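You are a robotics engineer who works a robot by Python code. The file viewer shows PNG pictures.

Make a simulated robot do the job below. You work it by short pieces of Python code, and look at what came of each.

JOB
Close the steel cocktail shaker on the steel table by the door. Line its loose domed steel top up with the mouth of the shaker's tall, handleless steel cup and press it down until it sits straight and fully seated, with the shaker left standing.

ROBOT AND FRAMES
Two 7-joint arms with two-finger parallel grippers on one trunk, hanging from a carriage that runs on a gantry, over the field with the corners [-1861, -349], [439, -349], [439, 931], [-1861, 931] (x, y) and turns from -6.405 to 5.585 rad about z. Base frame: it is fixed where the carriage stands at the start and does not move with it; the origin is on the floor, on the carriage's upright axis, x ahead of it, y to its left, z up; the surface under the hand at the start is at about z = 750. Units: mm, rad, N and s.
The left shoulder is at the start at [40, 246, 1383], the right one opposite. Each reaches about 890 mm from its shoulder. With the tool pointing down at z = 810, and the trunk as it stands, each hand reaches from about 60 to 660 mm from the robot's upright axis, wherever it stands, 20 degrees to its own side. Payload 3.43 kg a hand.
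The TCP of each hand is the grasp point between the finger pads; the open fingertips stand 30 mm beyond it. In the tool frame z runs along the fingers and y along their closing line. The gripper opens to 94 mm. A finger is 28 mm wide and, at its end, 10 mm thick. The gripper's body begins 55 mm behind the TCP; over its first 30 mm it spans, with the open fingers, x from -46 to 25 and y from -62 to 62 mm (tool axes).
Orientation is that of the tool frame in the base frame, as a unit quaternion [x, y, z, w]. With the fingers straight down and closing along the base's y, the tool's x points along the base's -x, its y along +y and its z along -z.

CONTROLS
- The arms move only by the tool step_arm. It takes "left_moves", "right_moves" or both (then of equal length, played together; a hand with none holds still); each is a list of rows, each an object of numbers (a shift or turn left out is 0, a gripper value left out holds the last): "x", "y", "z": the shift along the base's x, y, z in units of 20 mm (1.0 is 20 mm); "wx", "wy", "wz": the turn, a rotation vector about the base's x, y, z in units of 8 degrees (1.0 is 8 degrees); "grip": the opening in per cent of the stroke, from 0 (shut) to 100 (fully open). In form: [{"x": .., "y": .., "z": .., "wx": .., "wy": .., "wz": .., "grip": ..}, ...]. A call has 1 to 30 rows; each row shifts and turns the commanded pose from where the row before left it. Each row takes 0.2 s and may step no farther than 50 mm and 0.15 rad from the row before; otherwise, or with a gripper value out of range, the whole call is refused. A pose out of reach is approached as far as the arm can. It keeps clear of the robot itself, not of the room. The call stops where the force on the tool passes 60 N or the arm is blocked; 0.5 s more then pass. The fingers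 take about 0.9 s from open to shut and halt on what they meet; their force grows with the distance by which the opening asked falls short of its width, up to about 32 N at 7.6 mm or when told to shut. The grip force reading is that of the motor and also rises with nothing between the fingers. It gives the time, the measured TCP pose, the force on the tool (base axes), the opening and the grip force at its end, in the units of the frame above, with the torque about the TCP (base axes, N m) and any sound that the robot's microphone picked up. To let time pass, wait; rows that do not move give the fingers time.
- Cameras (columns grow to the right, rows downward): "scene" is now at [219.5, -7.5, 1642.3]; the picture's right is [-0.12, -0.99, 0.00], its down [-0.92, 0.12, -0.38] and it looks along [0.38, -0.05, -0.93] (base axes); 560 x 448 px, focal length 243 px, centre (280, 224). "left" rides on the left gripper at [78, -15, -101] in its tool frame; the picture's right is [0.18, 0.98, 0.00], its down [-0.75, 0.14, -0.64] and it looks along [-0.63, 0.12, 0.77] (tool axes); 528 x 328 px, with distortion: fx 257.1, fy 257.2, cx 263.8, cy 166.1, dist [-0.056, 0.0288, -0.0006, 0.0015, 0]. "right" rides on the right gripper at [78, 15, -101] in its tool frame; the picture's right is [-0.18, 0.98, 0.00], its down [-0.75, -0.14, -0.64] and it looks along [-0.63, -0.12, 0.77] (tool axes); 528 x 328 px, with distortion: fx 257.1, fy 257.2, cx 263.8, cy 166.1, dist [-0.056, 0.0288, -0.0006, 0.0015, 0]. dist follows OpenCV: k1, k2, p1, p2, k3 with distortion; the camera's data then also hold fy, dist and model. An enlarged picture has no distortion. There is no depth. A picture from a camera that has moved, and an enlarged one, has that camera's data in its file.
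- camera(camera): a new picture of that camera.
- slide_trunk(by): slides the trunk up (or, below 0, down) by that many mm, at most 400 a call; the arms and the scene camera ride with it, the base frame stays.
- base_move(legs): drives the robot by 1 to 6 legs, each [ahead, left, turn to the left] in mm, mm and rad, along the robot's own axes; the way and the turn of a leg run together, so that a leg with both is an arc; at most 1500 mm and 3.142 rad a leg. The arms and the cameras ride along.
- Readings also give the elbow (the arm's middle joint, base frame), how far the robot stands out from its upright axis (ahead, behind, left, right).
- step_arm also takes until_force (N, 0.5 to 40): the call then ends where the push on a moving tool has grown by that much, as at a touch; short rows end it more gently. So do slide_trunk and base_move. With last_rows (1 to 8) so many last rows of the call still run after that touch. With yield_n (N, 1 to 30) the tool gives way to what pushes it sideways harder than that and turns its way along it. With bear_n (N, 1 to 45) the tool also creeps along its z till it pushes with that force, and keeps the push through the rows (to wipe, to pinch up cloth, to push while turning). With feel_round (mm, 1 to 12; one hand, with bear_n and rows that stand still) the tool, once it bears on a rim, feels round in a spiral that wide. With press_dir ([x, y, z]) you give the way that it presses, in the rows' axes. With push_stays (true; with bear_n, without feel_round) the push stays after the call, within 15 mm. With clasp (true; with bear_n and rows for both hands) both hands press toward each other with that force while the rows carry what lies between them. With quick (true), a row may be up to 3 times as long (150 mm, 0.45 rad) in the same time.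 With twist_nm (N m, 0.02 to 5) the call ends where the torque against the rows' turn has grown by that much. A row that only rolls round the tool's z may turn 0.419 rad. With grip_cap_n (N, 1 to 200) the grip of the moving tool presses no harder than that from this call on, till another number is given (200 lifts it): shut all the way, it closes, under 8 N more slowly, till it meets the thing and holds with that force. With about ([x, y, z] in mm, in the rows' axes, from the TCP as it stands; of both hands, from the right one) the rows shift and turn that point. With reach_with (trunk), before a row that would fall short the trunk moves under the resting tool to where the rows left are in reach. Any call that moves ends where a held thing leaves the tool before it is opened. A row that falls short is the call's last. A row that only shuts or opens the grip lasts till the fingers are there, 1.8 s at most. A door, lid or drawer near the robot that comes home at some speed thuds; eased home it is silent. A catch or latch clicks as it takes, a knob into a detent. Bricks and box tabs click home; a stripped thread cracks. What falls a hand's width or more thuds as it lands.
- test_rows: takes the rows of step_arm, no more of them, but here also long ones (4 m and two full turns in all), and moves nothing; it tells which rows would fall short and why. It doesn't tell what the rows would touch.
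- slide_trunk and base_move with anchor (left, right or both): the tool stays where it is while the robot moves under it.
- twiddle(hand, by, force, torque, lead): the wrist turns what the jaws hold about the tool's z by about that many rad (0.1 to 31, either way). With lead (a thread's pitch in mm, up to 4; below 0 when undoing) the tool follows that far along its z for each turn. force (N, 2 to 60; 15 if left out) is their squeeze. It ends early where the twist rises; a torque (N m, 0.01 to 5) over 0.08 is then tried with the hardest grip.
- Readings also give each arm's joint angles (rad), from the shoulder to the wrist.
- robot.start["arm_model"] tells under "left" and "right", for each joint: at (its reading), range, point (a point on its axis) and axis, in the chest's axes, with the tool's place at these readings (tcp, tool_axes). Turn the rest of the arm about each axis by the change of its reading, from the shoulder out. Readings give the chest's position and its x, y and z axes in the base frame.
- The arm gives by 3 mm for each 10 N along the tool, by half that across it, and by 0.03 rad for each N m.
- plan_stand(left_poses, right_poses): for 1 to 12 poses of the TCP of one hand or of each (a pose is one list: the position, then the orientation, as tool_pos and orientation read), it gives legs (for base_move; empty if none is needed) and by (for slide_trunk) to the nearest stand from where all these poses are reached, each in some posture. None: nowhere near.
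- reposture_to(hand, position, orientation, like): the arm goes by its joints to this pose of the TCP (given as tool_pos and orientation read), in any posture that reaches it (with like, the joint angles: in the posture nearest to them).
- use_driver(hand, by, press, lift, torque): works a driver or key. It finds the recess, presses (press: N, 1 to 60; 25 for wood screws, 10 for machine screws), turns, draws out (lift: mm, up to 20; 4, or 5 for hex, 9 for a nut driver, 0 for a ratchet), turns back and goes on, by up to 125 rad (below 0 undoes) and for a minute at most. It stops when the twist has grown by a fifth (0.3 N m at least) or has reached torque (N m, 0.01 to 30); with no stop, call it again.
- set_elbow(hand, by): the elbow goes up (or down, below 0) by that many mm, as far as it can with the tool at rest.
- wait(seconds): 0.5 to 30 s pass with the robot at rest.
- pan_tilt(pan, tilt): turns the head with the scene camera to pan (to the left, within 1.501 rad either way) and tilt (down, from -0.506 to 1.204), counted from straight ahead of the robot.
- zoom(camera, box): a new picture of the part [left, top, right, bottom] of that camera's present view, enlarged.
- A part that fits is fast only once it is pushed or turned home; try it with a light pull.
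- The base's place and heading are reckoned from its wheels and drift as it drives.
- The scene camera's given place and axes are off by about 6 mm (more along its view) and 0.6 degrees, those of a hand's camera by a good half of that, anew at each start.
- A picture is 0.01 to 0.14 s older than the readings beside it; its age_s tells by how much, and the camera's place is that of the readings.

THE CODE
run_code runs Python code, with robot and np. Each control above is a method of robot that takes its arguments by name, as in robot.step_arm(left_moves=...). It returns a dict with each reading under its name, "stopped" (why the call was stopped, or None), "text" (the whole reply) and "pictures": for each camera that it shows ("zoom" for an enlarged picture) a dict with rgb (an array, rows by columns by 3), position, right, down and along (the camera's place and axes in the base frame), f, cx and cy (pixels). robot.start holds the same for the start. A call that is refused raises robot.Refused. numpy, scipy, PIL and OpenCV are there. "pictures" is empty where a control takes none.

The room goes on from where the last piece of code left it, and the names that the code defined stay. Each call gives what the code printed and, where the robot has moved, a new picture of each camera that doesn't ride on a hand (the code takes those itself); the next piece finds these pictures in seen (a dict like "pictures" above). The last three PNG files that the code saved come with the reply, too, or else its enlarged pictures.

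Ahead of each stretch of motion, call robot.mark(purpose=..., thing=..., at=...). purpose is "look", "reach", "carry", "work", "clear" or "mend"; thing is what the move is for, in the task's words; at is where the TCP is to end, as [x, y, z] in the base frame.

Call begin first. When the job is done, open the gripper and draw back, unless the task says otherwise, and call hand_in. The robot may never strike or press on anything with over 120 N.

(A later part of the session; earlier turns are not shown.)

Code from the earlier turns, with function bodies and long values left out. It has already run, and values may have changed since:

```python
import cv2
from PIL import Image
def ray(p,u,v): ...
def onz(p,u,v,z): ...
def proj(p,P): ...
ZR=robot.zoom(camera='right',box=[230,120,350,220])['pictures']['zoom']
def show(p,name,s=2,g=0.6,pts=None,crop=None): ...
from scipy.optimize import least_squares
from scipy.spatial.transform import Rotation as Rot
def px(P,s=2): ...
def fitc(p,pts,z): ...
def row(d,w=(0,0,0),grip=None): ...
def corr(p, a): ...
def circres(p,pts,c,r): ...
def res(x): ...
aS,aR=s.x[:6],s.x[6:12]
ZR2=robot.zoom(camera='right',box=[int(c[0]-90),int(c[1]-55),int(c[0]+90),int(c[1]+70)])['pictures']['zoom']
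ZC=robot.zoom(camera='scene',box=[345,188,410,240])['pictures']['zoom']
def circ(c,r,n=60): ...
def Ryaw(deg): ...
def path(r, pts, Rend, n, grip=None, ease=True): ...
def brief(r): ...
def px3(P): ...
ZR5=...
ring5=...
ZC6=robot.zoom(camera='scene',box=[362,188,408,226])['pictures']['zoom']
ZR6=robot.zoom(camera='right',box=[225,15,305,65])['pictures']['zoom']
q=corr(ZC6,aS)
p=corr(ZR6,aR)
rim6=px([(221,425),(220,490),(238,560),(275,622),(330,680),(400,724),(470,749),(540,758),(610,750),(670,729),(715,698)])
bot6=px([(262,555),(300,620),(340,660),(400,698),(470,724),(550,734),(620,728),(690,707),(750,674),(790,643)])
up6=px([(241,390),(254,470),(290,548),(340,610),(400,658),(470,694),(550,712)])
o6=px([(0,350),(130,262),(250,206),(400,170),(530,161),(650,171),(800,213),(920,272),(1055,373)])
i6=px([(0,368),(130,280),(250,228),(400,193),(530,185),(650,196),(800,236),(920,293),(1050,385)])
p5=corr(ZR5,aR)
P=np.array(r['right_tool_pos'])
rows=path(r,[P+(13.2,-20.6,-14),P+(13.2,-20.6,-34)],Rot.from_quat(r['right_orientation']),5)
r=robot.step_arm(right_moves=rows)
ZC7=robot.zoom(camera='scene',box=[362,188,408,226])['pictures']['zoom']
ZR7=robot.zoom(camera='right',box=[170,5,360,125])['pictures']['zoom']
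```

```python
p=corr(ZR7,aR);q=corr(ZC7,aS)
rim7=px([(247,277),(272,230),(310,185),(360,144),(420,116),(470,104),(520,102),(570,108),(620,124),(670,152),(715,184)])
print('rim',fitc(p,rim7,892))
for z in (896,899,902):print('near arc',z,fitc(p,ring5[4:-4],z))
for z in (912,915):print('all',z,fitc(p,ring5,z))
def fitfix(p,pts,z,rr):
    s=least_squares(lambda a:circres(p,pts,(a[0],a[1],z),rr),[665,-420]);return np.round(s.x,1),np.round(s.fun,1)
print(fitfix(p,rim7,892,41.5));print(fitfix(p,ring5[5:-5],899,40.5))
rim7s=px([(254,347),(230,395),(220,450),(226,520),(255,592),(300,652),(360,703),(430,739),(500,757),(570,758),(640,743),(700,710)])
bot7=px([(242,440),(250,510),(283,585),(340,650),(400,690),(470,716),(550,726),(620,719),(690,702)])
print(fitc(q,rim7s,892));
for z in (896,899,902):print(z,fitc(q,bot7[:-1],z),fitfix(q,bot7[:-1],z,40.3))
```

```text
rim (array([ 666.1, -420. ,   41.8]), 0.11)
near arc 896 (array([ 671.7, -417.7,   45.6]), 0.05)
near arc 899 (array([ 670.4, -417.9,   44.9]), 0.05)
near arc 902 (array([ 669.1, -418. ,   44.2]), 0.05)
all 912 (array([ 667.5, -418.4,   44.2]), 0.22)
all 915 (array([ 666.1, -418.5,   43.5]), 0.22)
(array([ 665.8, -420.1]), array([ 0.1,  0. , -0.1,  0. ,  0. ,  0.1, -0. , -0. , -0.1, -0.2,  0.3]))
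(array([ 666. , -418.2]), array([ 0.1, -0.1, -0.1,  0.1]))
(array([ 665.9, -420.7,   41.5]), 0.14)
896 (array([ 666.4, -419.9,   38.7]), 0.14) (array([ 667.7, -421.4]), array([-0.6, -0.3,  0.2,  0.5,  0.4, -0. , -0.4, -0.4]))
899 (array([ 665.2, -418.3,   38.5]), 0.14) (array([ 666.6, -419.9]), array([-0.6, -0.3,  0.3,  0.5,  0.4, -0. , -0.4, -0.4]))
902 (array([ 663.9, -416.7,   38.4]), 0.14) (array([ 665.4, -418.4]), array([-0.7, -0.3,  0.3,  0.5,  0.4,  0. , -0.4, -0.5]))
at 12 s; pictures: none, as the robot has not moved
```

```python
robot.mark(purpose='work',thing='press the domed steel top into the cup',at=[668,-420,967])
rows=[row((-0.3,-1.5,-3))]+[row((0,0,-3))]*9
r=robot.step_arm(right_moves=rows,until_force=8);print(r['text']);r8=r
ZC8=robot.zoom(camera='scene',box=[355,188,408,234])['pictures']['zoom'];show(ZC8,'a.png',g=0.5)
ZR8=robot.zoom(camera='right',box=[170,5,360,125])['pictures']['zoom'];show(ZR8,'b.png',g=0.5)
```

```text
time: 14.5
left_tool_pos: [662.1, 22.8, 1030.4]
left_orientation: [0.0, 1.0, -0.001, -0.001]
left_force: [-0.3, 0.3, -0.6]
left_wrist_torque: [0.04, 0.02, -0.01]
left_gripper_width: 93.8
left_gripper_force: 0.2
left_joint angles: [0.487, -0.195, -0.4, 1.463, 0.059, -1.984, 0.389]
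left_elbow: [353.4, 170.5, 1106.0]
right_tool_pos: [666.9, -421.7, 972.3]
right_orientation: [-0.131, 0.991, 0.002, 0.004]
right_force: [-0.3, -0.8, 1.1]
right_wrist_torque: [0.0, -0.06, 0.02]
right_gripper_width: 44.4
right_gripper_force: 30.2
right_joint angles: [1.51, 0.867, -1.967, 1.271, -1.126, 0.089, 1.738]
right_elbow: [411.4, -486.0, 1356.6]
right joints allow a turn about the tool's z of: [1.396, -4.887]
trunk travel left (down, up): [-538.0, 243.0]
robot x, y, heading: [132.4, -3.9, 0.002]
stands out: [586.0, 94.0, 314.0, 562.0]
chest position: [132.1, 0.7, 1382.8]
chest axes: [[1.0, 0.0, 0.0001], [0.0, 1.0, 0.0], [-0.0001, 0.0, 1.0]]
head pan, tilt: [-0.126, 1.183]
stopped in row 9 (right hand): the force on the tool changed by as much as was asked; the commanded pose now lies on the row's line, as far along as the tool got
at 14 s; pictures: scene, a.png, b.png
```

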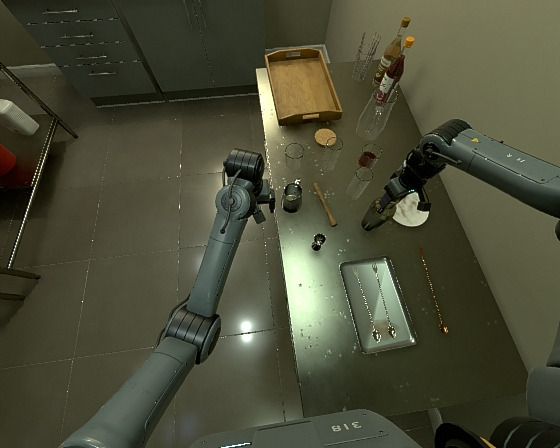

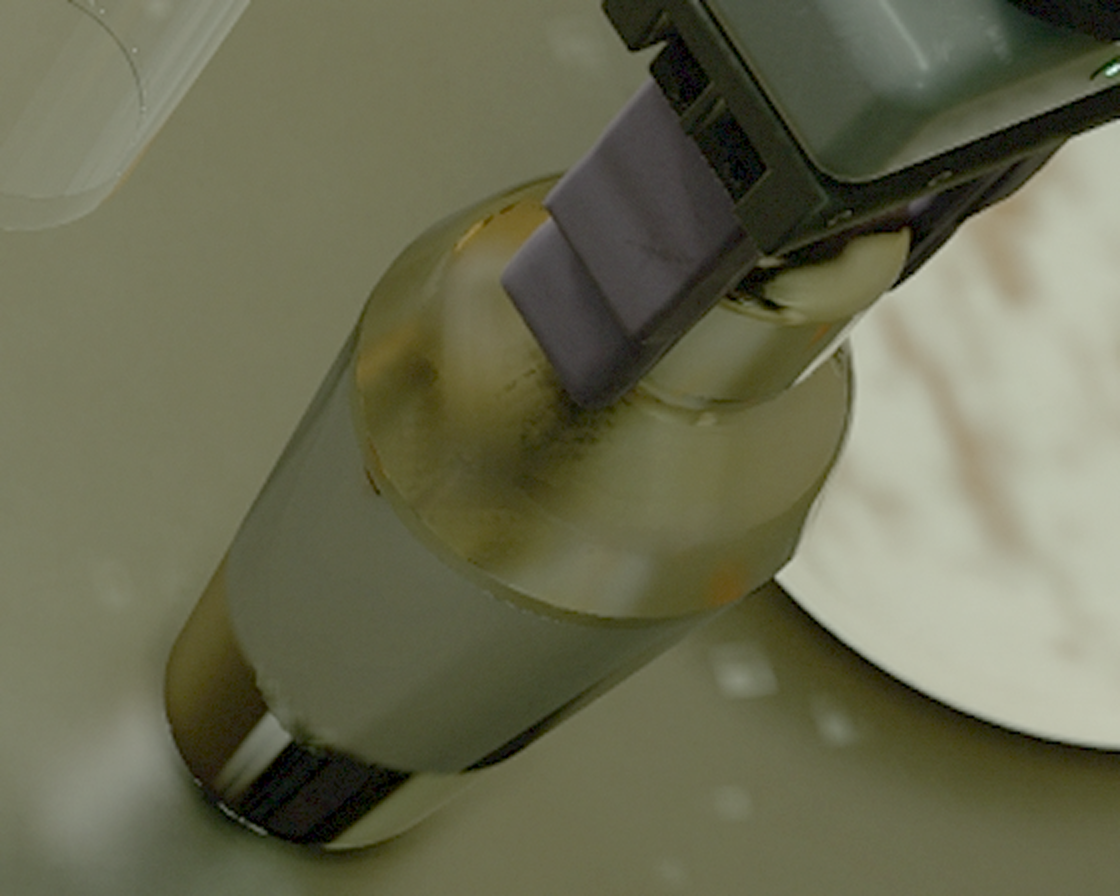

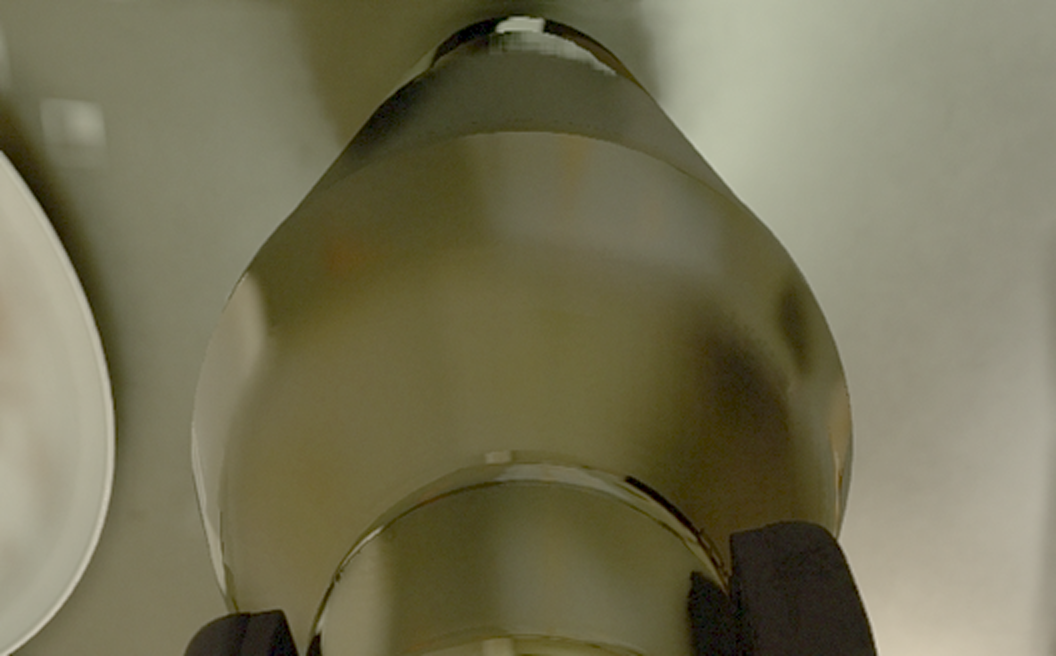

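```python
r=robot.step_arm(right_moves=[row((0,0,0))]*8,bear_n=38);print(r['text']);r9=r
ZC9=robot.zoom(camera='scene',box=[355,188,408,234])['pictures']['zoom'];show(ZC9,'a.png',g=0.5)
ZR9=robot.zoom(camera='right',box=[170,5,360,125])['pictures']['zoom'];show(ZR9,'b.png',g=0.5)
```

```text
time: 16.4
left_tool_pos: [664.1, 19.6, 1031.3]
left_orientation: [0.0, 1.0, -0.001, 0.0]
left_force: [-0.3, -0.4, -0.7]
left_mean force: [0.28, 0.11, 0.04]
left_wrist_torque: [0.0, 0.02, 0.03]
left_gripper_width: 93.8
left_gripper_force: 0.1
left_joint angles: [0.487, -0.195, -0.4, 1.461, 0.059, -1.983, 0.389]
left_elbow: [353.4, 170.5, 1106.0]
right_tool_pos: [669.6, -422.6, 963.5]
right_orientation: [-0.128, 0.992, 0.002, 0.003]
right_force: [-5.7, 0.6, 35.0]
right_mean force: [-3.46, 0.69, 25.96]
right_wrist_torque: [0.17, 0.23, 0.05]
right_gripper_width: 44.4
right_gripper_force: 30.6
right_joint angles: [1.485, 0.85, -1.96, 1.241, -1.117, 0.091, 1.737]
right_elbow: [414.9, -483.8, 1349.9]
right joints allow a turn about the tool's z of: [1.396, -4.887]
trunk travel left (down, up): [-538.0, 243.0]
robot x, y, heading: [132.3, -3.9, 0.002]
stands out: [590.0, 94.0, 312.0, 559.0]
chest position: [132.4, -1.2, 1383.4]
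chest axes: [[1.0, 0.0, 0.0014], [0.0, 1.0, -0.0015], [-0.0014, 0.0015, 1.0]]
head pan, tilt: [-0.126, 1.183]
at 16 s; pictures: scene, a.png, b.png
```

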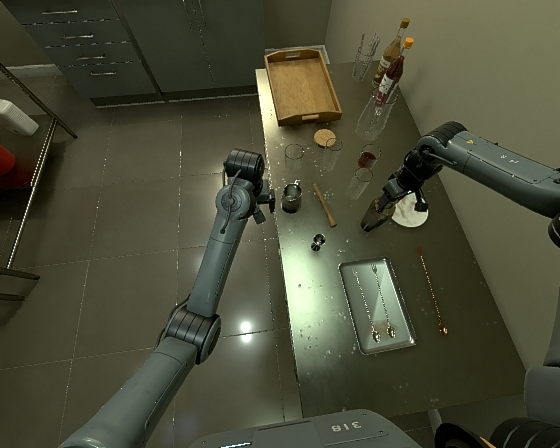

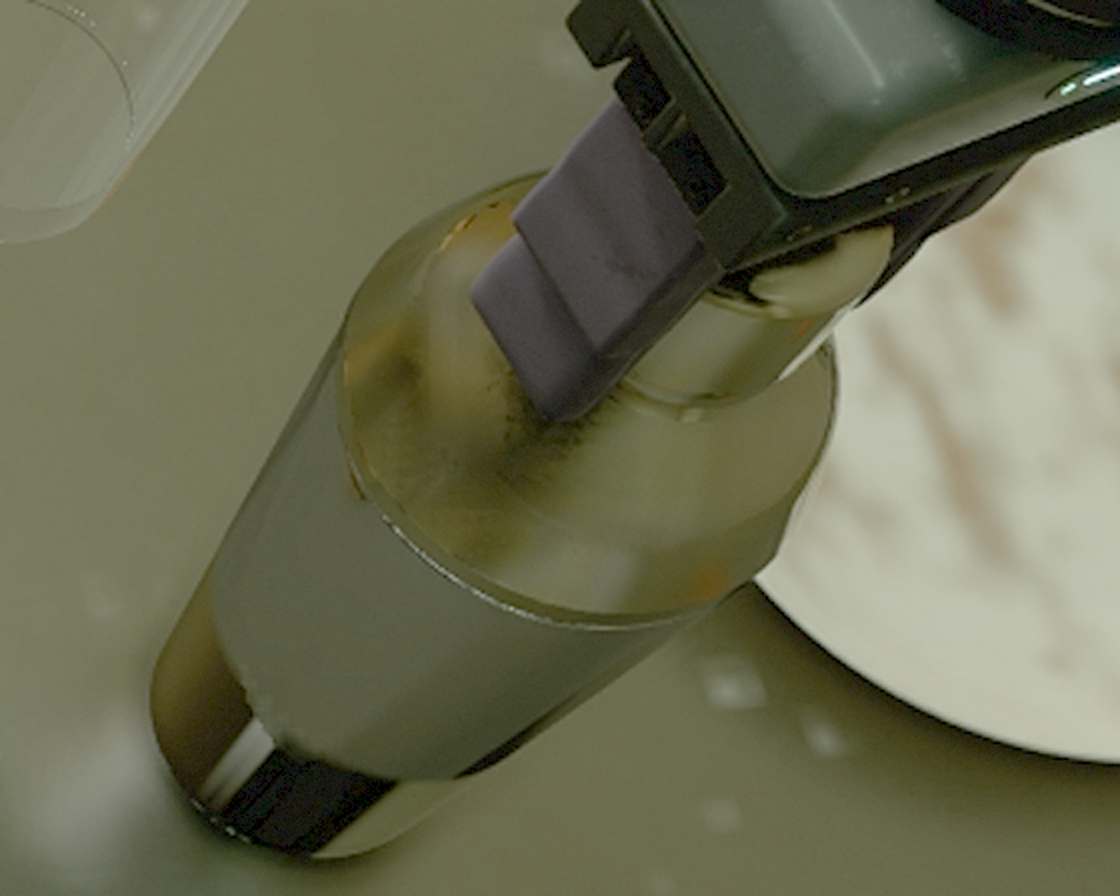

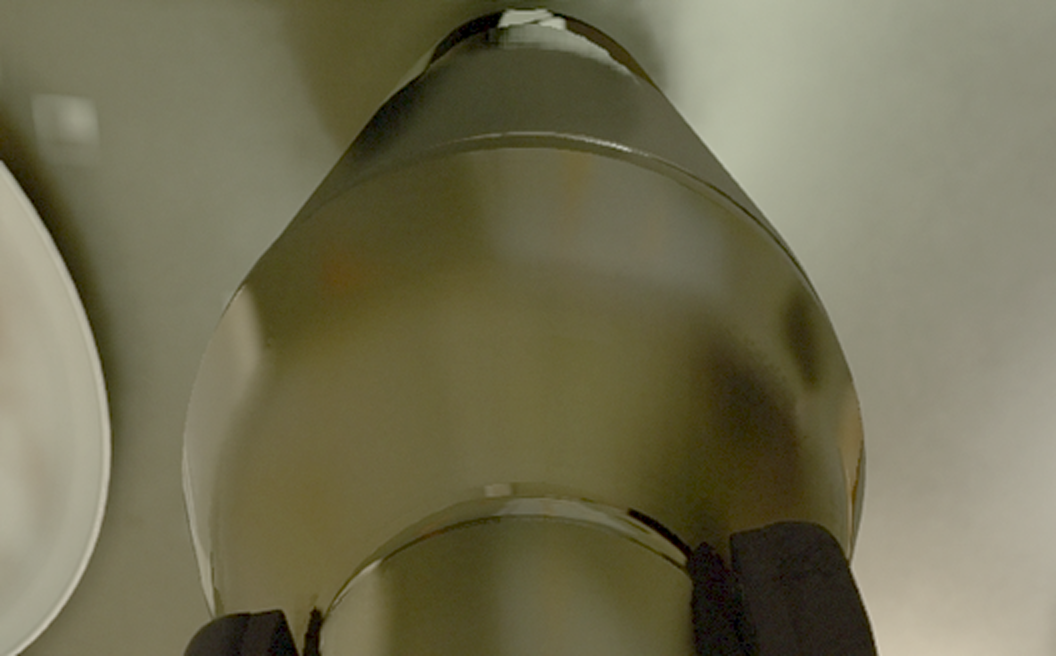

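```python
c=robot.camera(camera='right');print(c['text'])
R9=c['pictures']['right'];show(R9,'a.png')
ZC9b=robot.zoom(camera='scene',box=[364,198,396,224])['pictures']['zoom'];show(ZC9b,'b.png',g=0.5)
ring8=px([(192,450),(200,380),(228,300),(270,238),(330,190),(400,154),(460,137),(530,131),(600,140),(660,160),(725,194),(780,248),(823,315),(846,385),(853,450)])
ring9=px([(183,460),(192,390),(218,325),(245,285),(400,172),(460,154),(530,148),(600,156),(670,178),(730,208),(785,257),(830,325),(855,395),(864,460)])
for nm,Z,rg in (('8',ZR8,ring8),('9',ZR9,ring9)):
    p=corr(Z,aR);print(Z['position'])
    for z in (890,893,896,899):print(nm,z,fitc(p,rg,z))
rim9=px([(400,153),(450,141),(500,134),(550,135),(600,143),(650,158),(700,181),(750,215)])
print(fitc(corr(ZR9,aR),rim9,892),fitfix(corr(ZR9,aR),rim9,892,41.5))
print(R9['position'],ZC8['position'],ZC9['position'],ZC9b['position'],ZC8['along'],ZC9['along'],ZC9b['along'])
```

```text
taken
[ 586.7 -427.5 1072.1]
8 890 (array([ 669.9, -422.3,   45.6]), 0.12)
8 893 (array([ 668.5, -422.4,   44.8]), 0.12)
8 896 (array([ 667.1, -422.5,   44.1]), 0.12)
8 899 (array([ 665.7, -422.7,   43.3]), 0.12)
[ 590.2 -425.8 1064.1]
9 890 (array([ 673. , -421. ,   45.5]), 0.16)
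9 893 (array([ 671.6, -421.2,   44.7]), 0.16)
9 896 (array([ 670.1, -421.3,   43.9]), 0.16)
9 899 (array([ 668.7, -421.4,   43.1]), 0.15)
(array([ 672.4, -421.8,   46.6]), 0.03) (array([ 667.1, -421.3]), array([ 0.4,  0. , -0.1, -0.2, -0.2, -0.2,  0. ,  0.4]))
[ 590.2 -425.8 1064.1] [ 351.1   -7.5 1642.1] [ 351.8   -8.4 1642.5] [ 351.8   -8.4 1642.5] [ 0.3755 -0.0473 -0.9256] [ 0.3766 -0.0487 -0.9251] [ 0.3766 -0.0487 -0.9251]
at 16 s; pictures: a.png, b.png
```

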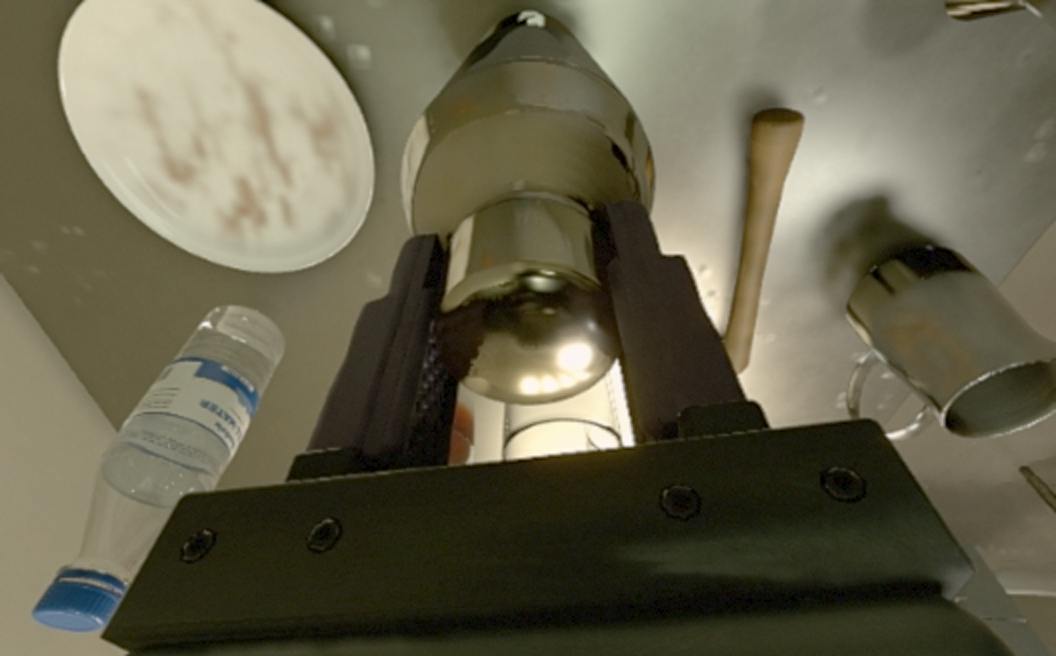

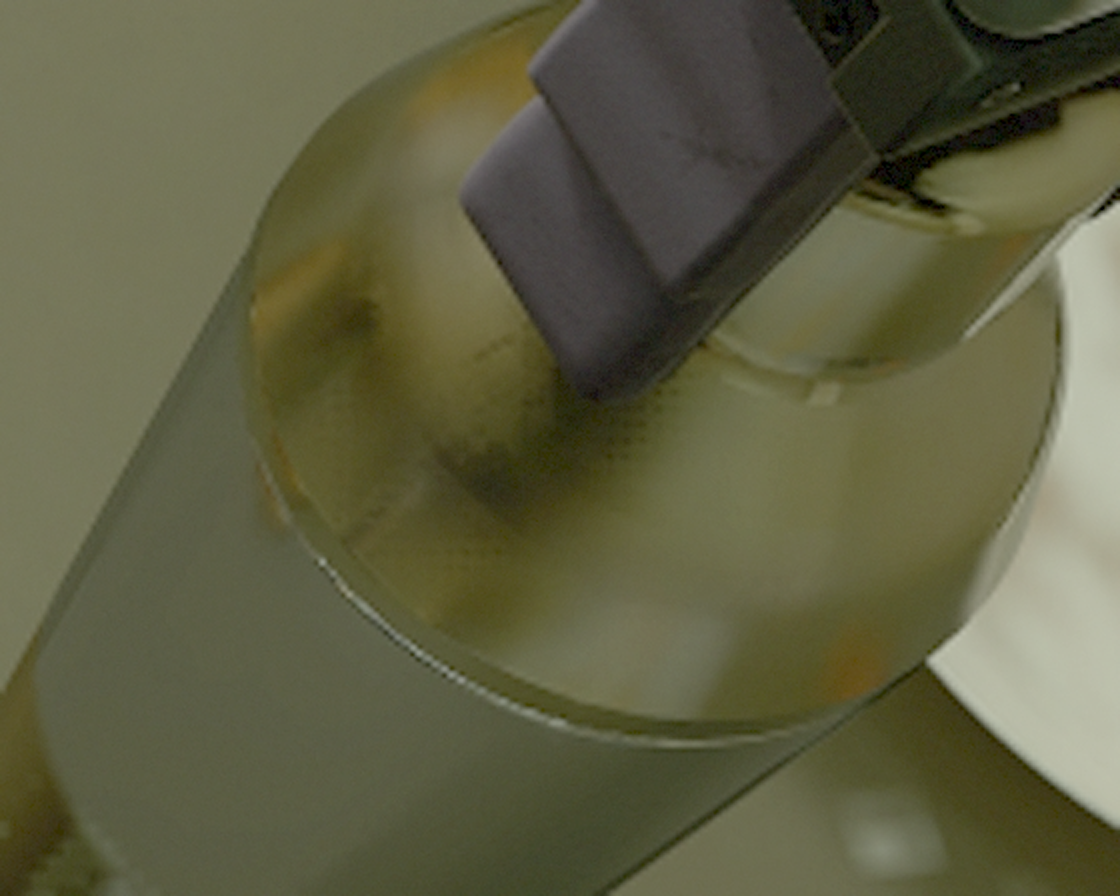

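```python
def enh(p,name,crop,s=5,gain=4):
    im=p['rgb'][crop[1]:crop[3],crop[0]:crop[2]].astype(np.float32)
    im=cv2.GaussianBlur(im,(0,0),0.6)
    im=255*np.clip(im*gain/255,0,1)**0.7
    Image.fromarray(cv2.resize(im,None,fx=s,fy=s,interpolation=cv2.INTER_CUBIC).clip(0,255).astype(np.uint8)).save(name)
enh(ZC,'a.png',[200,70,440,290],4);enh(ZR2,'b.png',[170,110,370,285],5);enh(ZR,'c.png',[160,160,360,305],5)
```

```text
at 16 s; pictures: a.png, b.png, c.png
```

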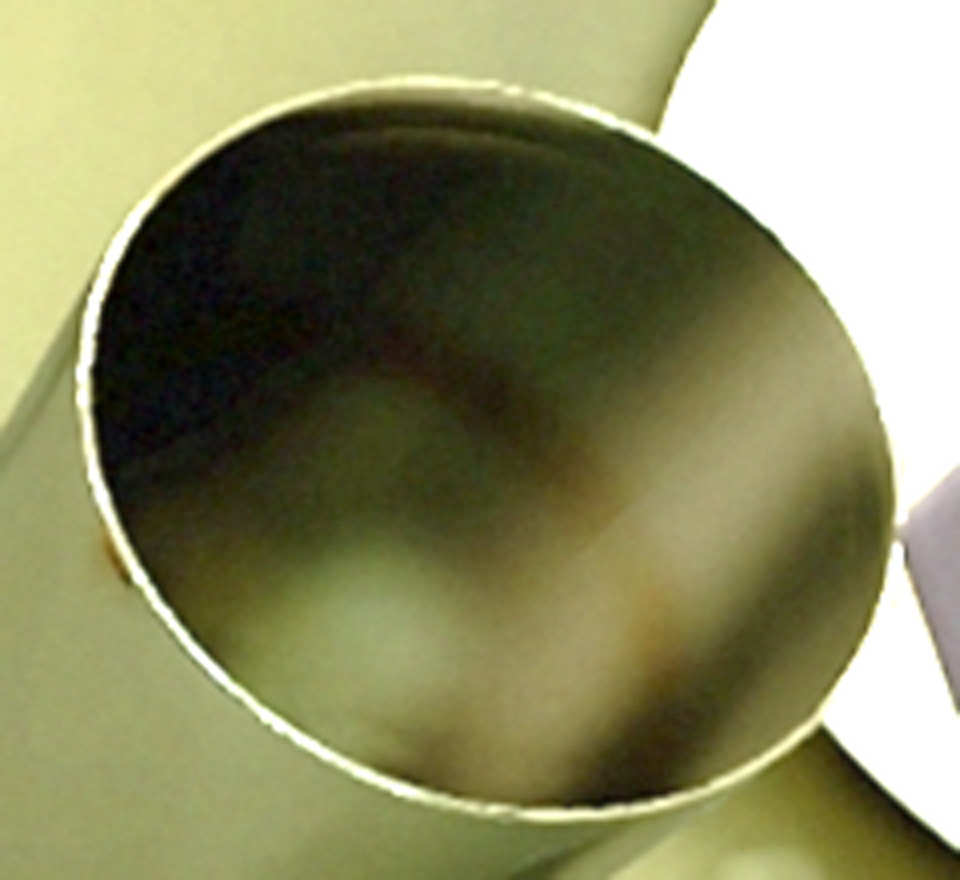

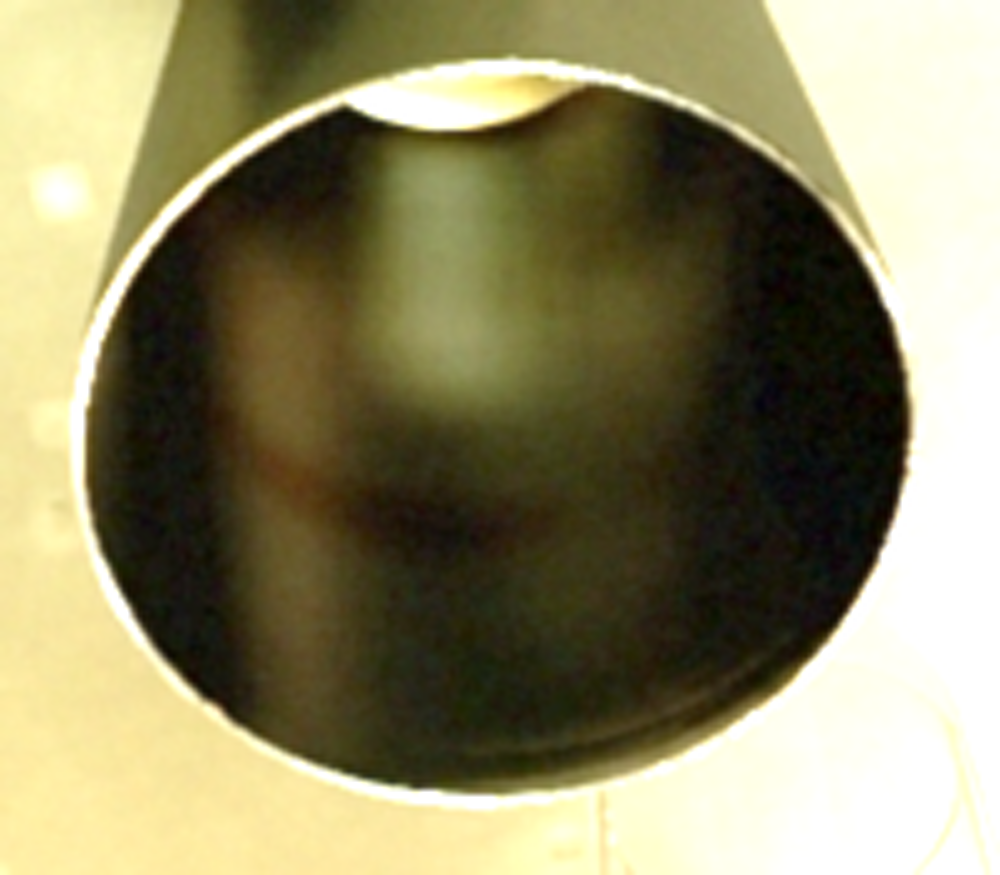

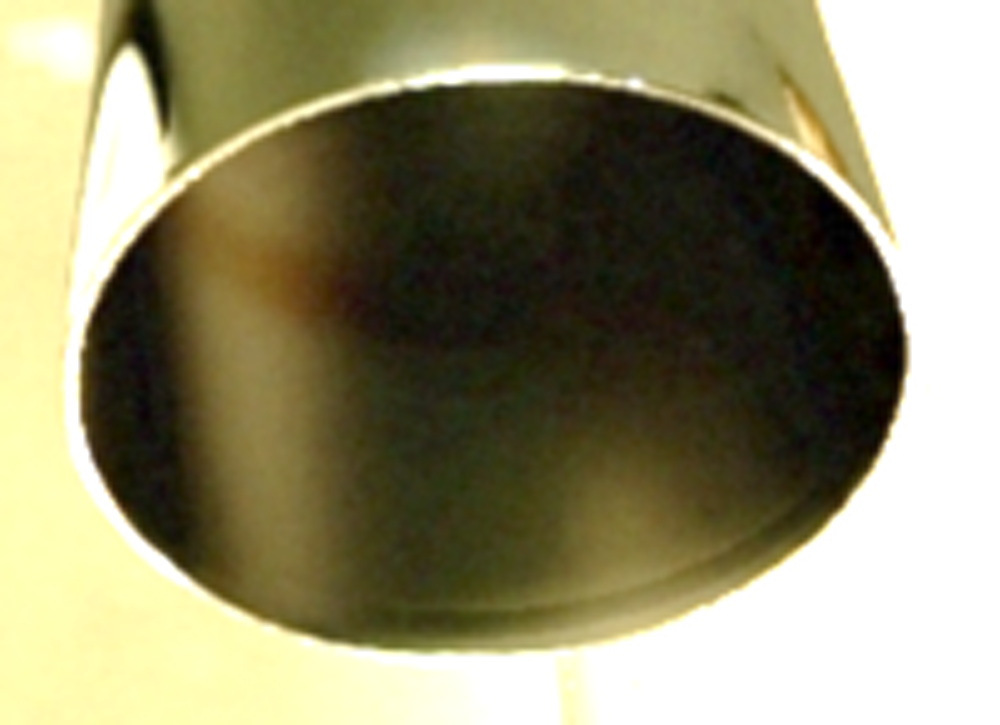

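```python
r=robot.step_arm(right_moves=[row((-0.9,0.2,0))]*3+[row((0,0,0))]*6,bear_n=45);print(r['text']);r10=r
ZC10=robot.zoom(camera='scene',box=[355,188,408,234])['pictures']['zoom'];show(ZC10,'a.png',g=0.5)
ZR10=robot.zoom(camera='right',box=[170,5,360,125])['pictures']['zoom'];show(ZR10,'b.png',g=0.5)
```

```text
time: 18.6
left_tool_pos: [664.8, 21.0, 1032.0]
left_orientation: [0.0, 1.0, -0.001, 0.0]
left_force: [0.2, 0.0, 0.2]
left_mean force: [-0.13, -0.17, 0.26]
left_wrist_torque: [-0.02, 0.04, -0.01]
left_gripper_width: 93.8
left_gripper_force: 0.0
left_joint angles: [0.487, -0.195, -0.4, 1.463, 0.059, -1.984, 0.389]
left_elbow: [353.4, 170.5, 1106.0]
right_tool_pos: [670.6, -422.1, 963.1]
right_orientation: [-0.128, 0.992, 0.001, 0.005]
right_force: [-4.6, 1.2, 41.9]
right_mean force: [-5.19, 0.47, 43.02]
right_wrist_torque: [0.16, 0.09, -0.01]
right_gripper_width: 44.4
right_gripper_force: 30.7
right_joint angles: [1.482, 0.857, -1.955, 1.253, -1.112, 0.082, 1.74]
right_elbow: [414.1, -483.1, 1350.4]
right joints allow a turn about the tool's z of: [1.396, -4.887]
trunk travel left (down, up): [-538.0, 243.0]
robot x, y, heading: [132.3, -3.9, 0.002]
stands out: [588.0, 94.0, 312.0, 561.0]
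chest position: [132.9, -1.6, 1383.4]
chest axes: [[1.0, 0.0001, 0.0019], [-0.0001, 1.0, -0.0019], [-0.0019, 0.0019, 1.0]]
head pan, tilt: [-0.126, 1.183]
at 19 s; pictures: scene, a.png, b.png
```

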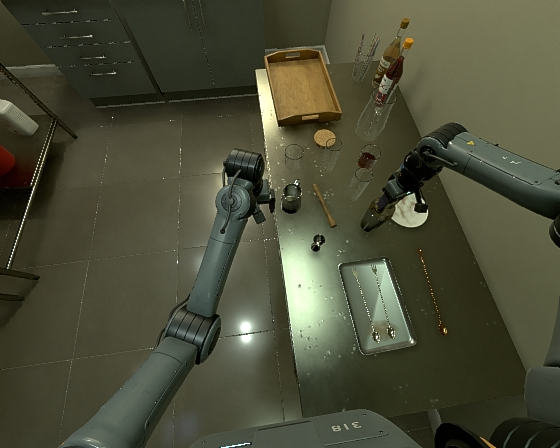

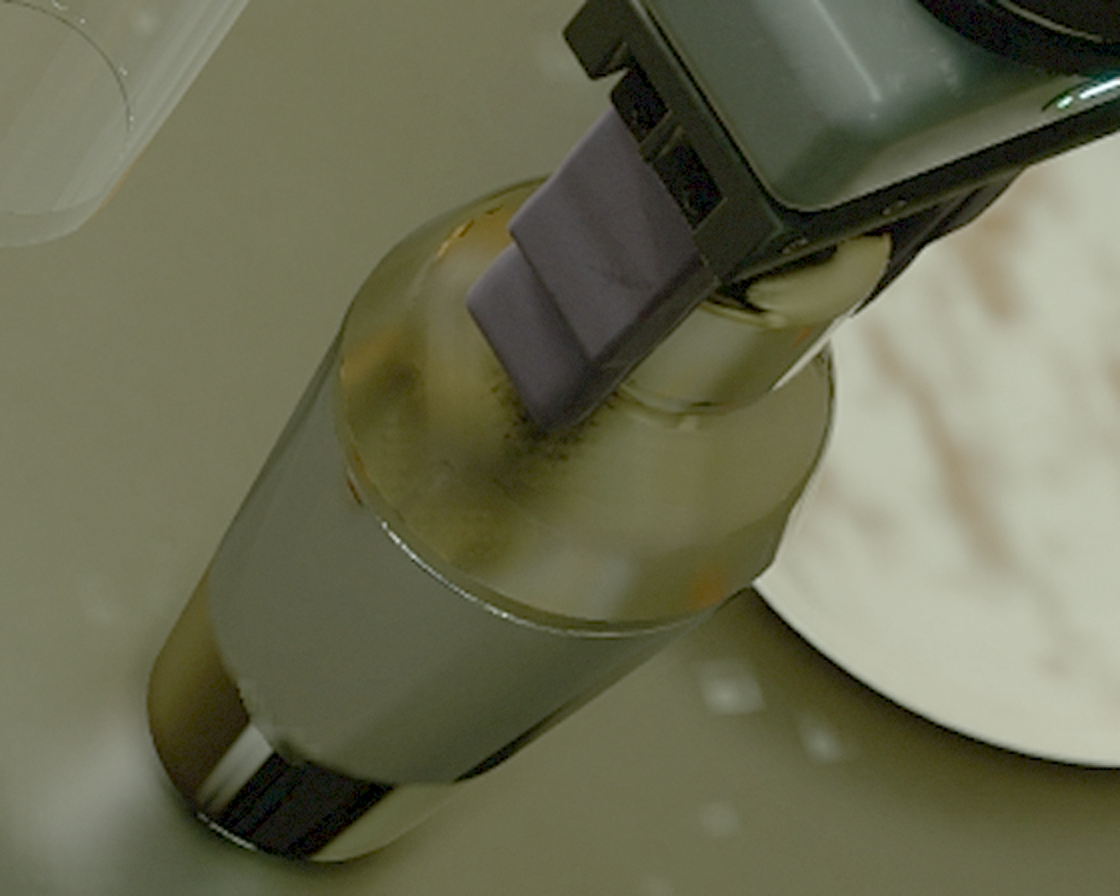

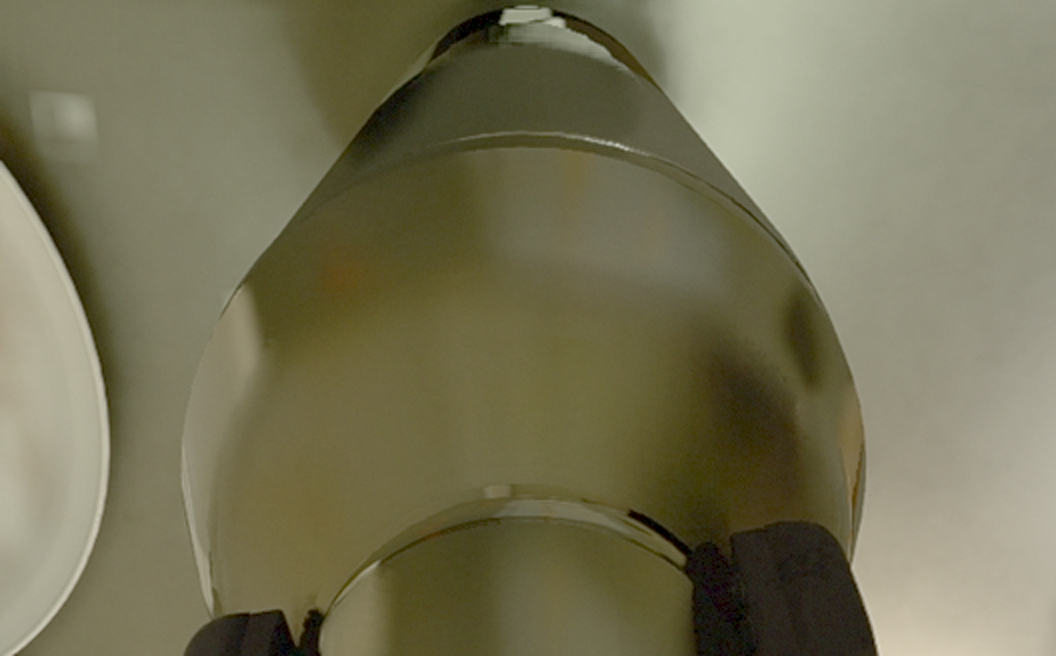

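```python
ZC10b=robot.zoom(camera='scene',box=[362,188,408,226])['pictures']['zoom']
def cr(p,crop,s=4,lo=None,hi=None):
    im=p['rgb'][crop[1]:crop[3],crop[0]:crop[2]].astype(np.float32)
    im=np.clip((im-10)/(75-10),0,1)**0.8*255
    return cv2.resize(im,None,fx=s,fy=s,interpolation=cv2.INTER_CUBIC).clip(0,255).astype(np.uint8)
Image.fromarray(cr(ZC6,[100,220,430,400])).save('a.png')
Image.fromarray(cr(ZC7,[100,220,430,400])).save('b.png')
Image.fromarray(cr(ZC10b,[100,220,430,400])).save('c.png')
```

```text
at 19 s; pictures: a.png, b.png, c.png
```

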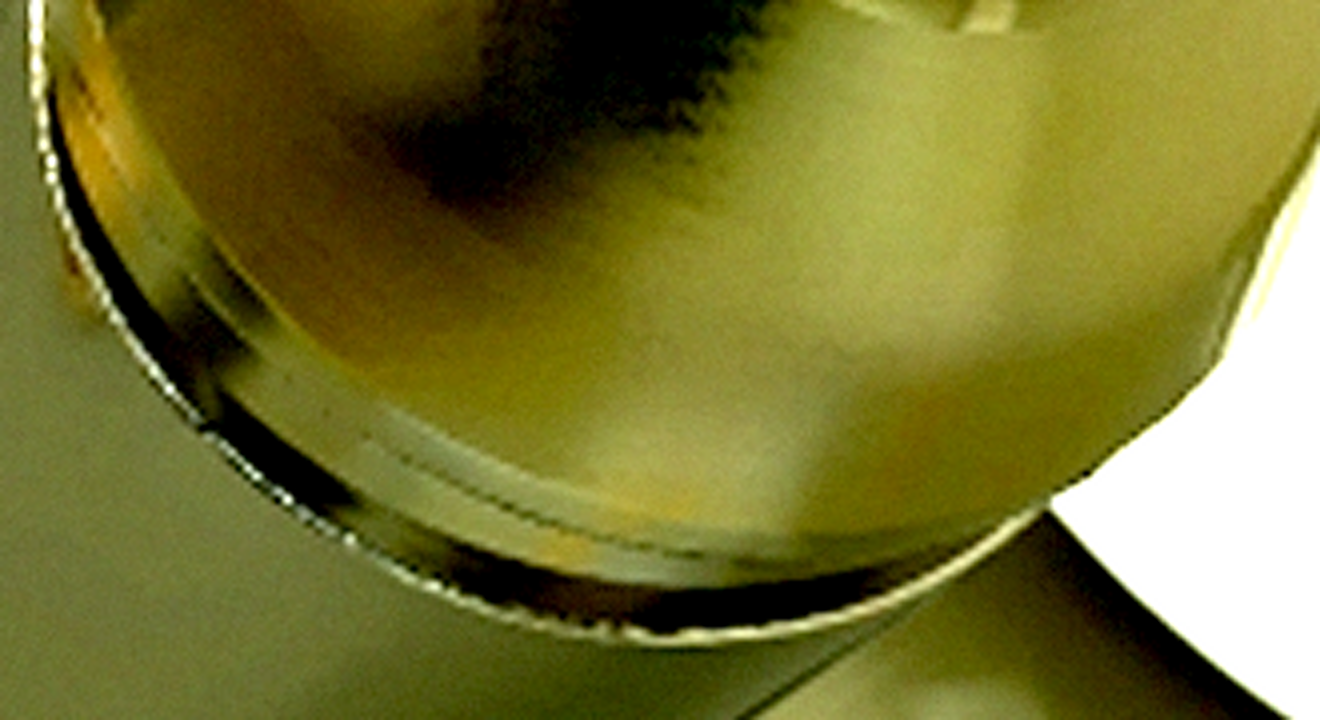

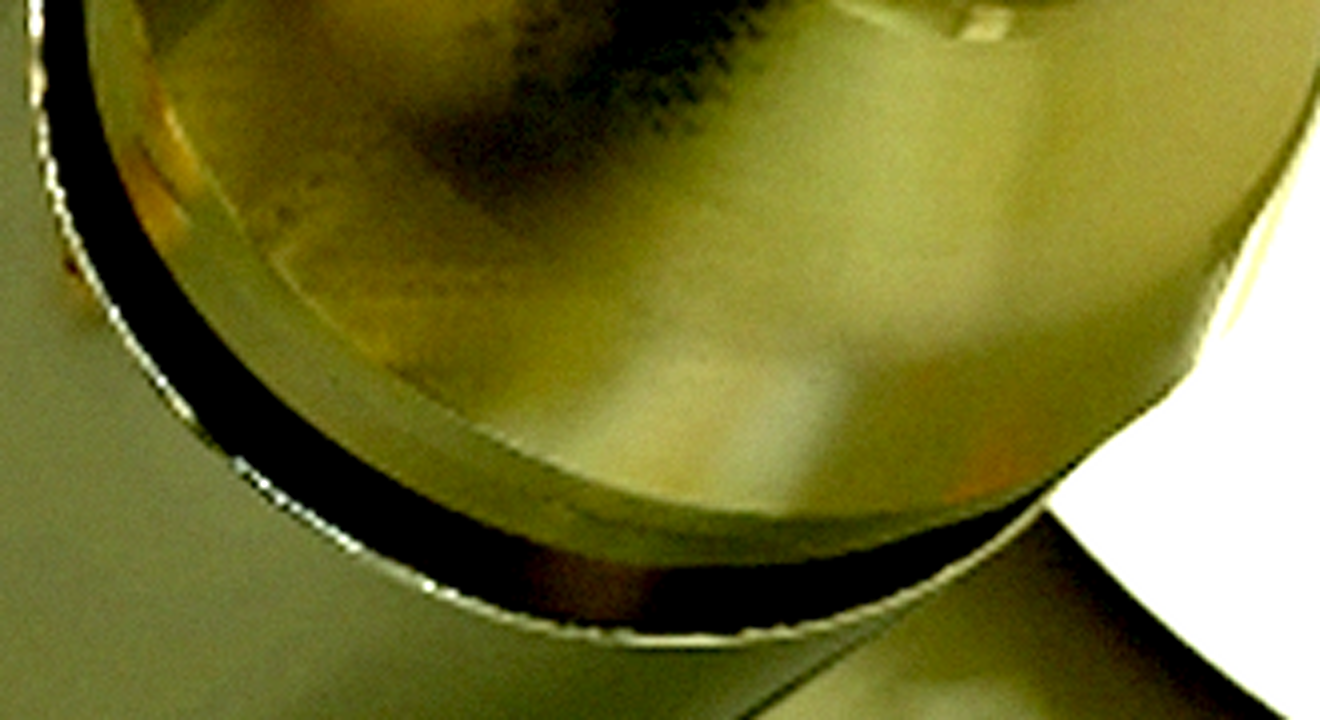

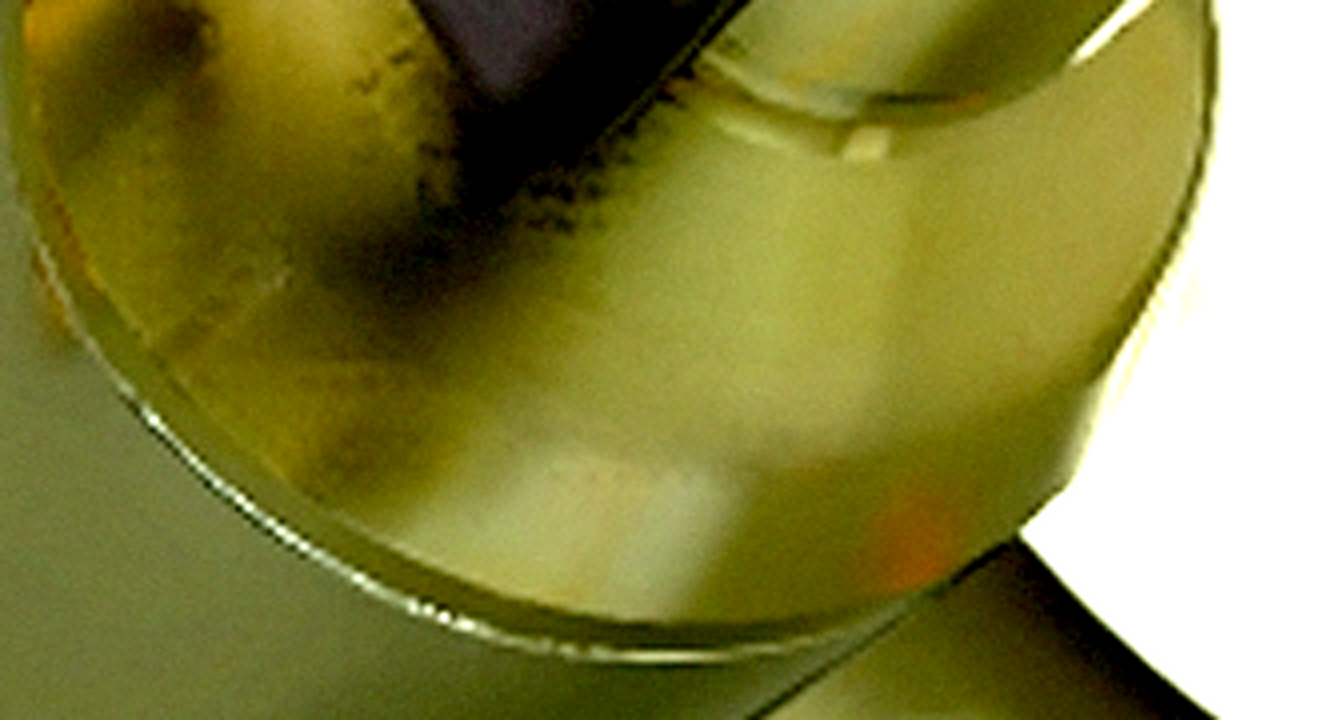

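```python
robot.mark(purpose='work',thing='light pull on the seated shaker top',at=[668,-422,969])
r=robot.step_arm(right_moves=[row((0.9,-0.2,0))]*3+[row((0,0,0))]*1,bear_n=2);print(r['text']);r11=r
ZC11=robot.zoom(camera='scene',box=[355,188,408,234])['pictures']['zoom'];show(ZC11,'a.png',g=0.5)
ZR11=robot.zoom(camera='right',box=[170,5,360,125])['pictures']['zoom'];show(ZR11,'b.png',g=0.5)
```

```text
time: 19.7
left_tool_pos: [662.8, 23.3, 1032.2]
left_orientation: [0.0, 1.0, -0.001, -0.001]
left_force: [1.0, -0.2, 0.0]
left_wrist_torque: [-0.02, -0.01, 0.03]
left_gripper_width: 93.8
left_gripper_force: 0.0
left_joint angles: [0.489, -0.197, -0.4, 1.464, 0.059, -1.986, 0.389]
left_elbow: [350.2, 170.3, 1102.6]
right_tool_pos: [666.6, -421.6, 963.8]
right_orientation: [-0.128, 0.992, -0.002, 0.004]
right_force: [0.9, 0.9, 1.9]
right_wrist_torque: [0.09, -0.21, 0.03]
right_gripper_width: 44.5
right_gripper_force: 31.0
right_joint angles: [1.485, 0.86, -1.951, 1.257, -1.121, 0.075, 1.74]
right_elbow: [409.5, -485.0, 1350.1]
right joints allow a turn about the tool's z of: [1.396, -4.887]
trunk travel left (down, up): [-538.0, 243.0]
robot x, y, heading: [132.4, -3.9, 0.002]
stands out: [586.0, 94.0, 313.0, 560.0]
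chest position: [131.8, -0.2, 1382.3]
chest axes: [[1.0, 0.0001, 0.0003], [-0.0001, 1.0, -0.0001], [-0.0003, 0.0001, 1.0]]
head pan, tilt: [-0.126, 1.183]
at 20 s; pictures: scene, a.png, b.png
```

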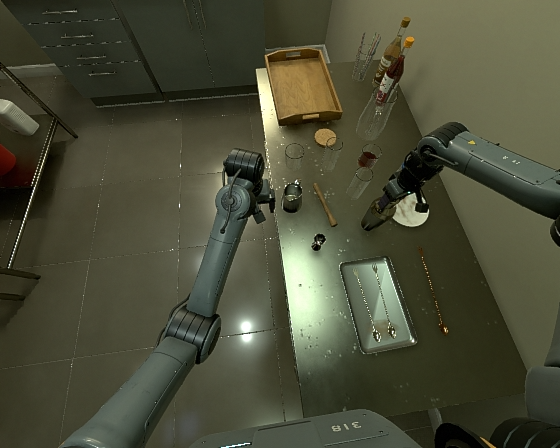

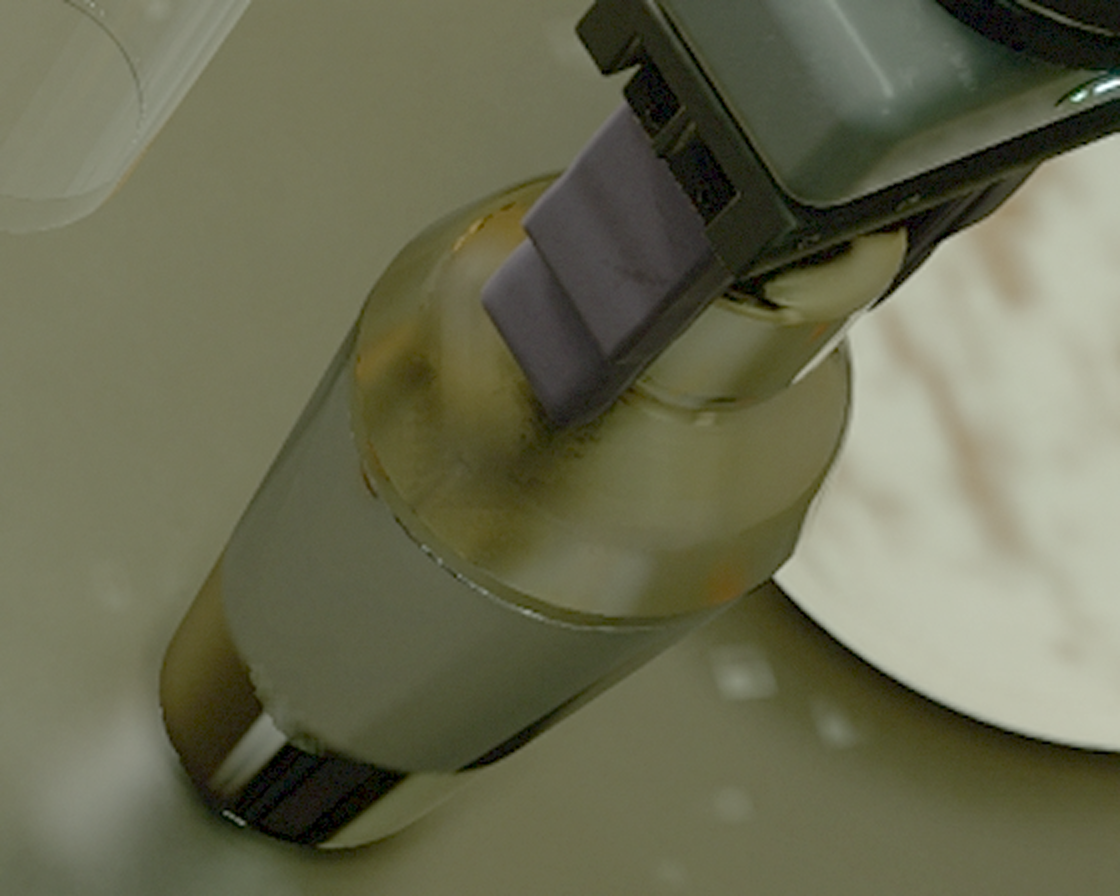

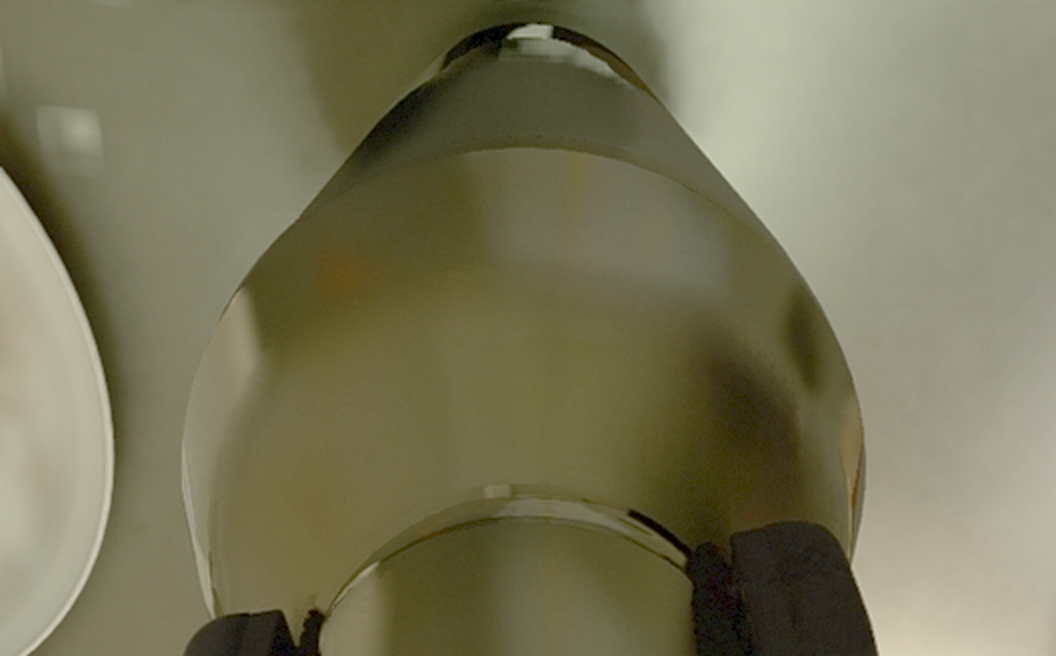

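```python
r=robot.step_arm(right_moves=[row((0,0,2.2))]*2+[row((0,0,0))]*4);print(r['text']);r12=r
ZC12=robot.zoom(camera='scene',box=[355,188,408,234])['pictures']['zoom'];show(ZC12,'a.png',g=0.5)
ZR12=robot.zoom(camera='right',box=[170,5,360,125])['pictures']['zoom'];show(ZR12,'b.png',g=0.5)
```

```text
time: 21.0
left_tool_pos: [661.8, 22.6, 1032.0]
left_orientation: [0.0, 1.0, -0.001, -0.001]
left_force: [0.6, 0.9, -0.3]
left_mean force: [-0.29, -0.11, 0.15]
left_wrist_torque: [-0.03, 0.01, 0.02]
left_gripper_width: 93.8
left_gripper_force: 0.0
left_joint angles: [0.487, -0.195, -0.4, 1.463, 0.059, -1.986, 0.389]
left_elbow: [353.7, 169.6, 1104.8]
right_tool_pos: [665.1, -422.1, 966.8]
right_orientation: [-0.128, 0.992, -0.002, 0.0]
right_force: [0.5, 0.7, -1.8]
right_mean force: [0.44, -0.12, -1.18]
right_wrist_torque: [0.06, -0.02, 0.02]
right_gripper_width: 44.5
right_gripper_force: 31.3
right_joint angles: [1.491, 0.862, -1.95, 1.262, -1.134, 0.075, 1.742]
right_elbow: [410.5, -484.4, 1353.4]
right joints allow a turn about the tool's z of: [1.396, -4.887]
trunk travel left (down, up): [-536.0, 245.0]
robot x, y, heading: [132.3, -3.9, 0.002]
stands out: [585.0, 94.0, 314.0, 560.0]
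chest position: [131.4, -0.0, 1382.4]
chest axes: [[1.0, 0.0, 0.0], [0.0, 1.0, 0.0001], [0.0, -0.0001, 1.0]]
head pan, tilt: [-0.126, 1.183]
at 21 s; pictures: scene, a.png, b.png
```

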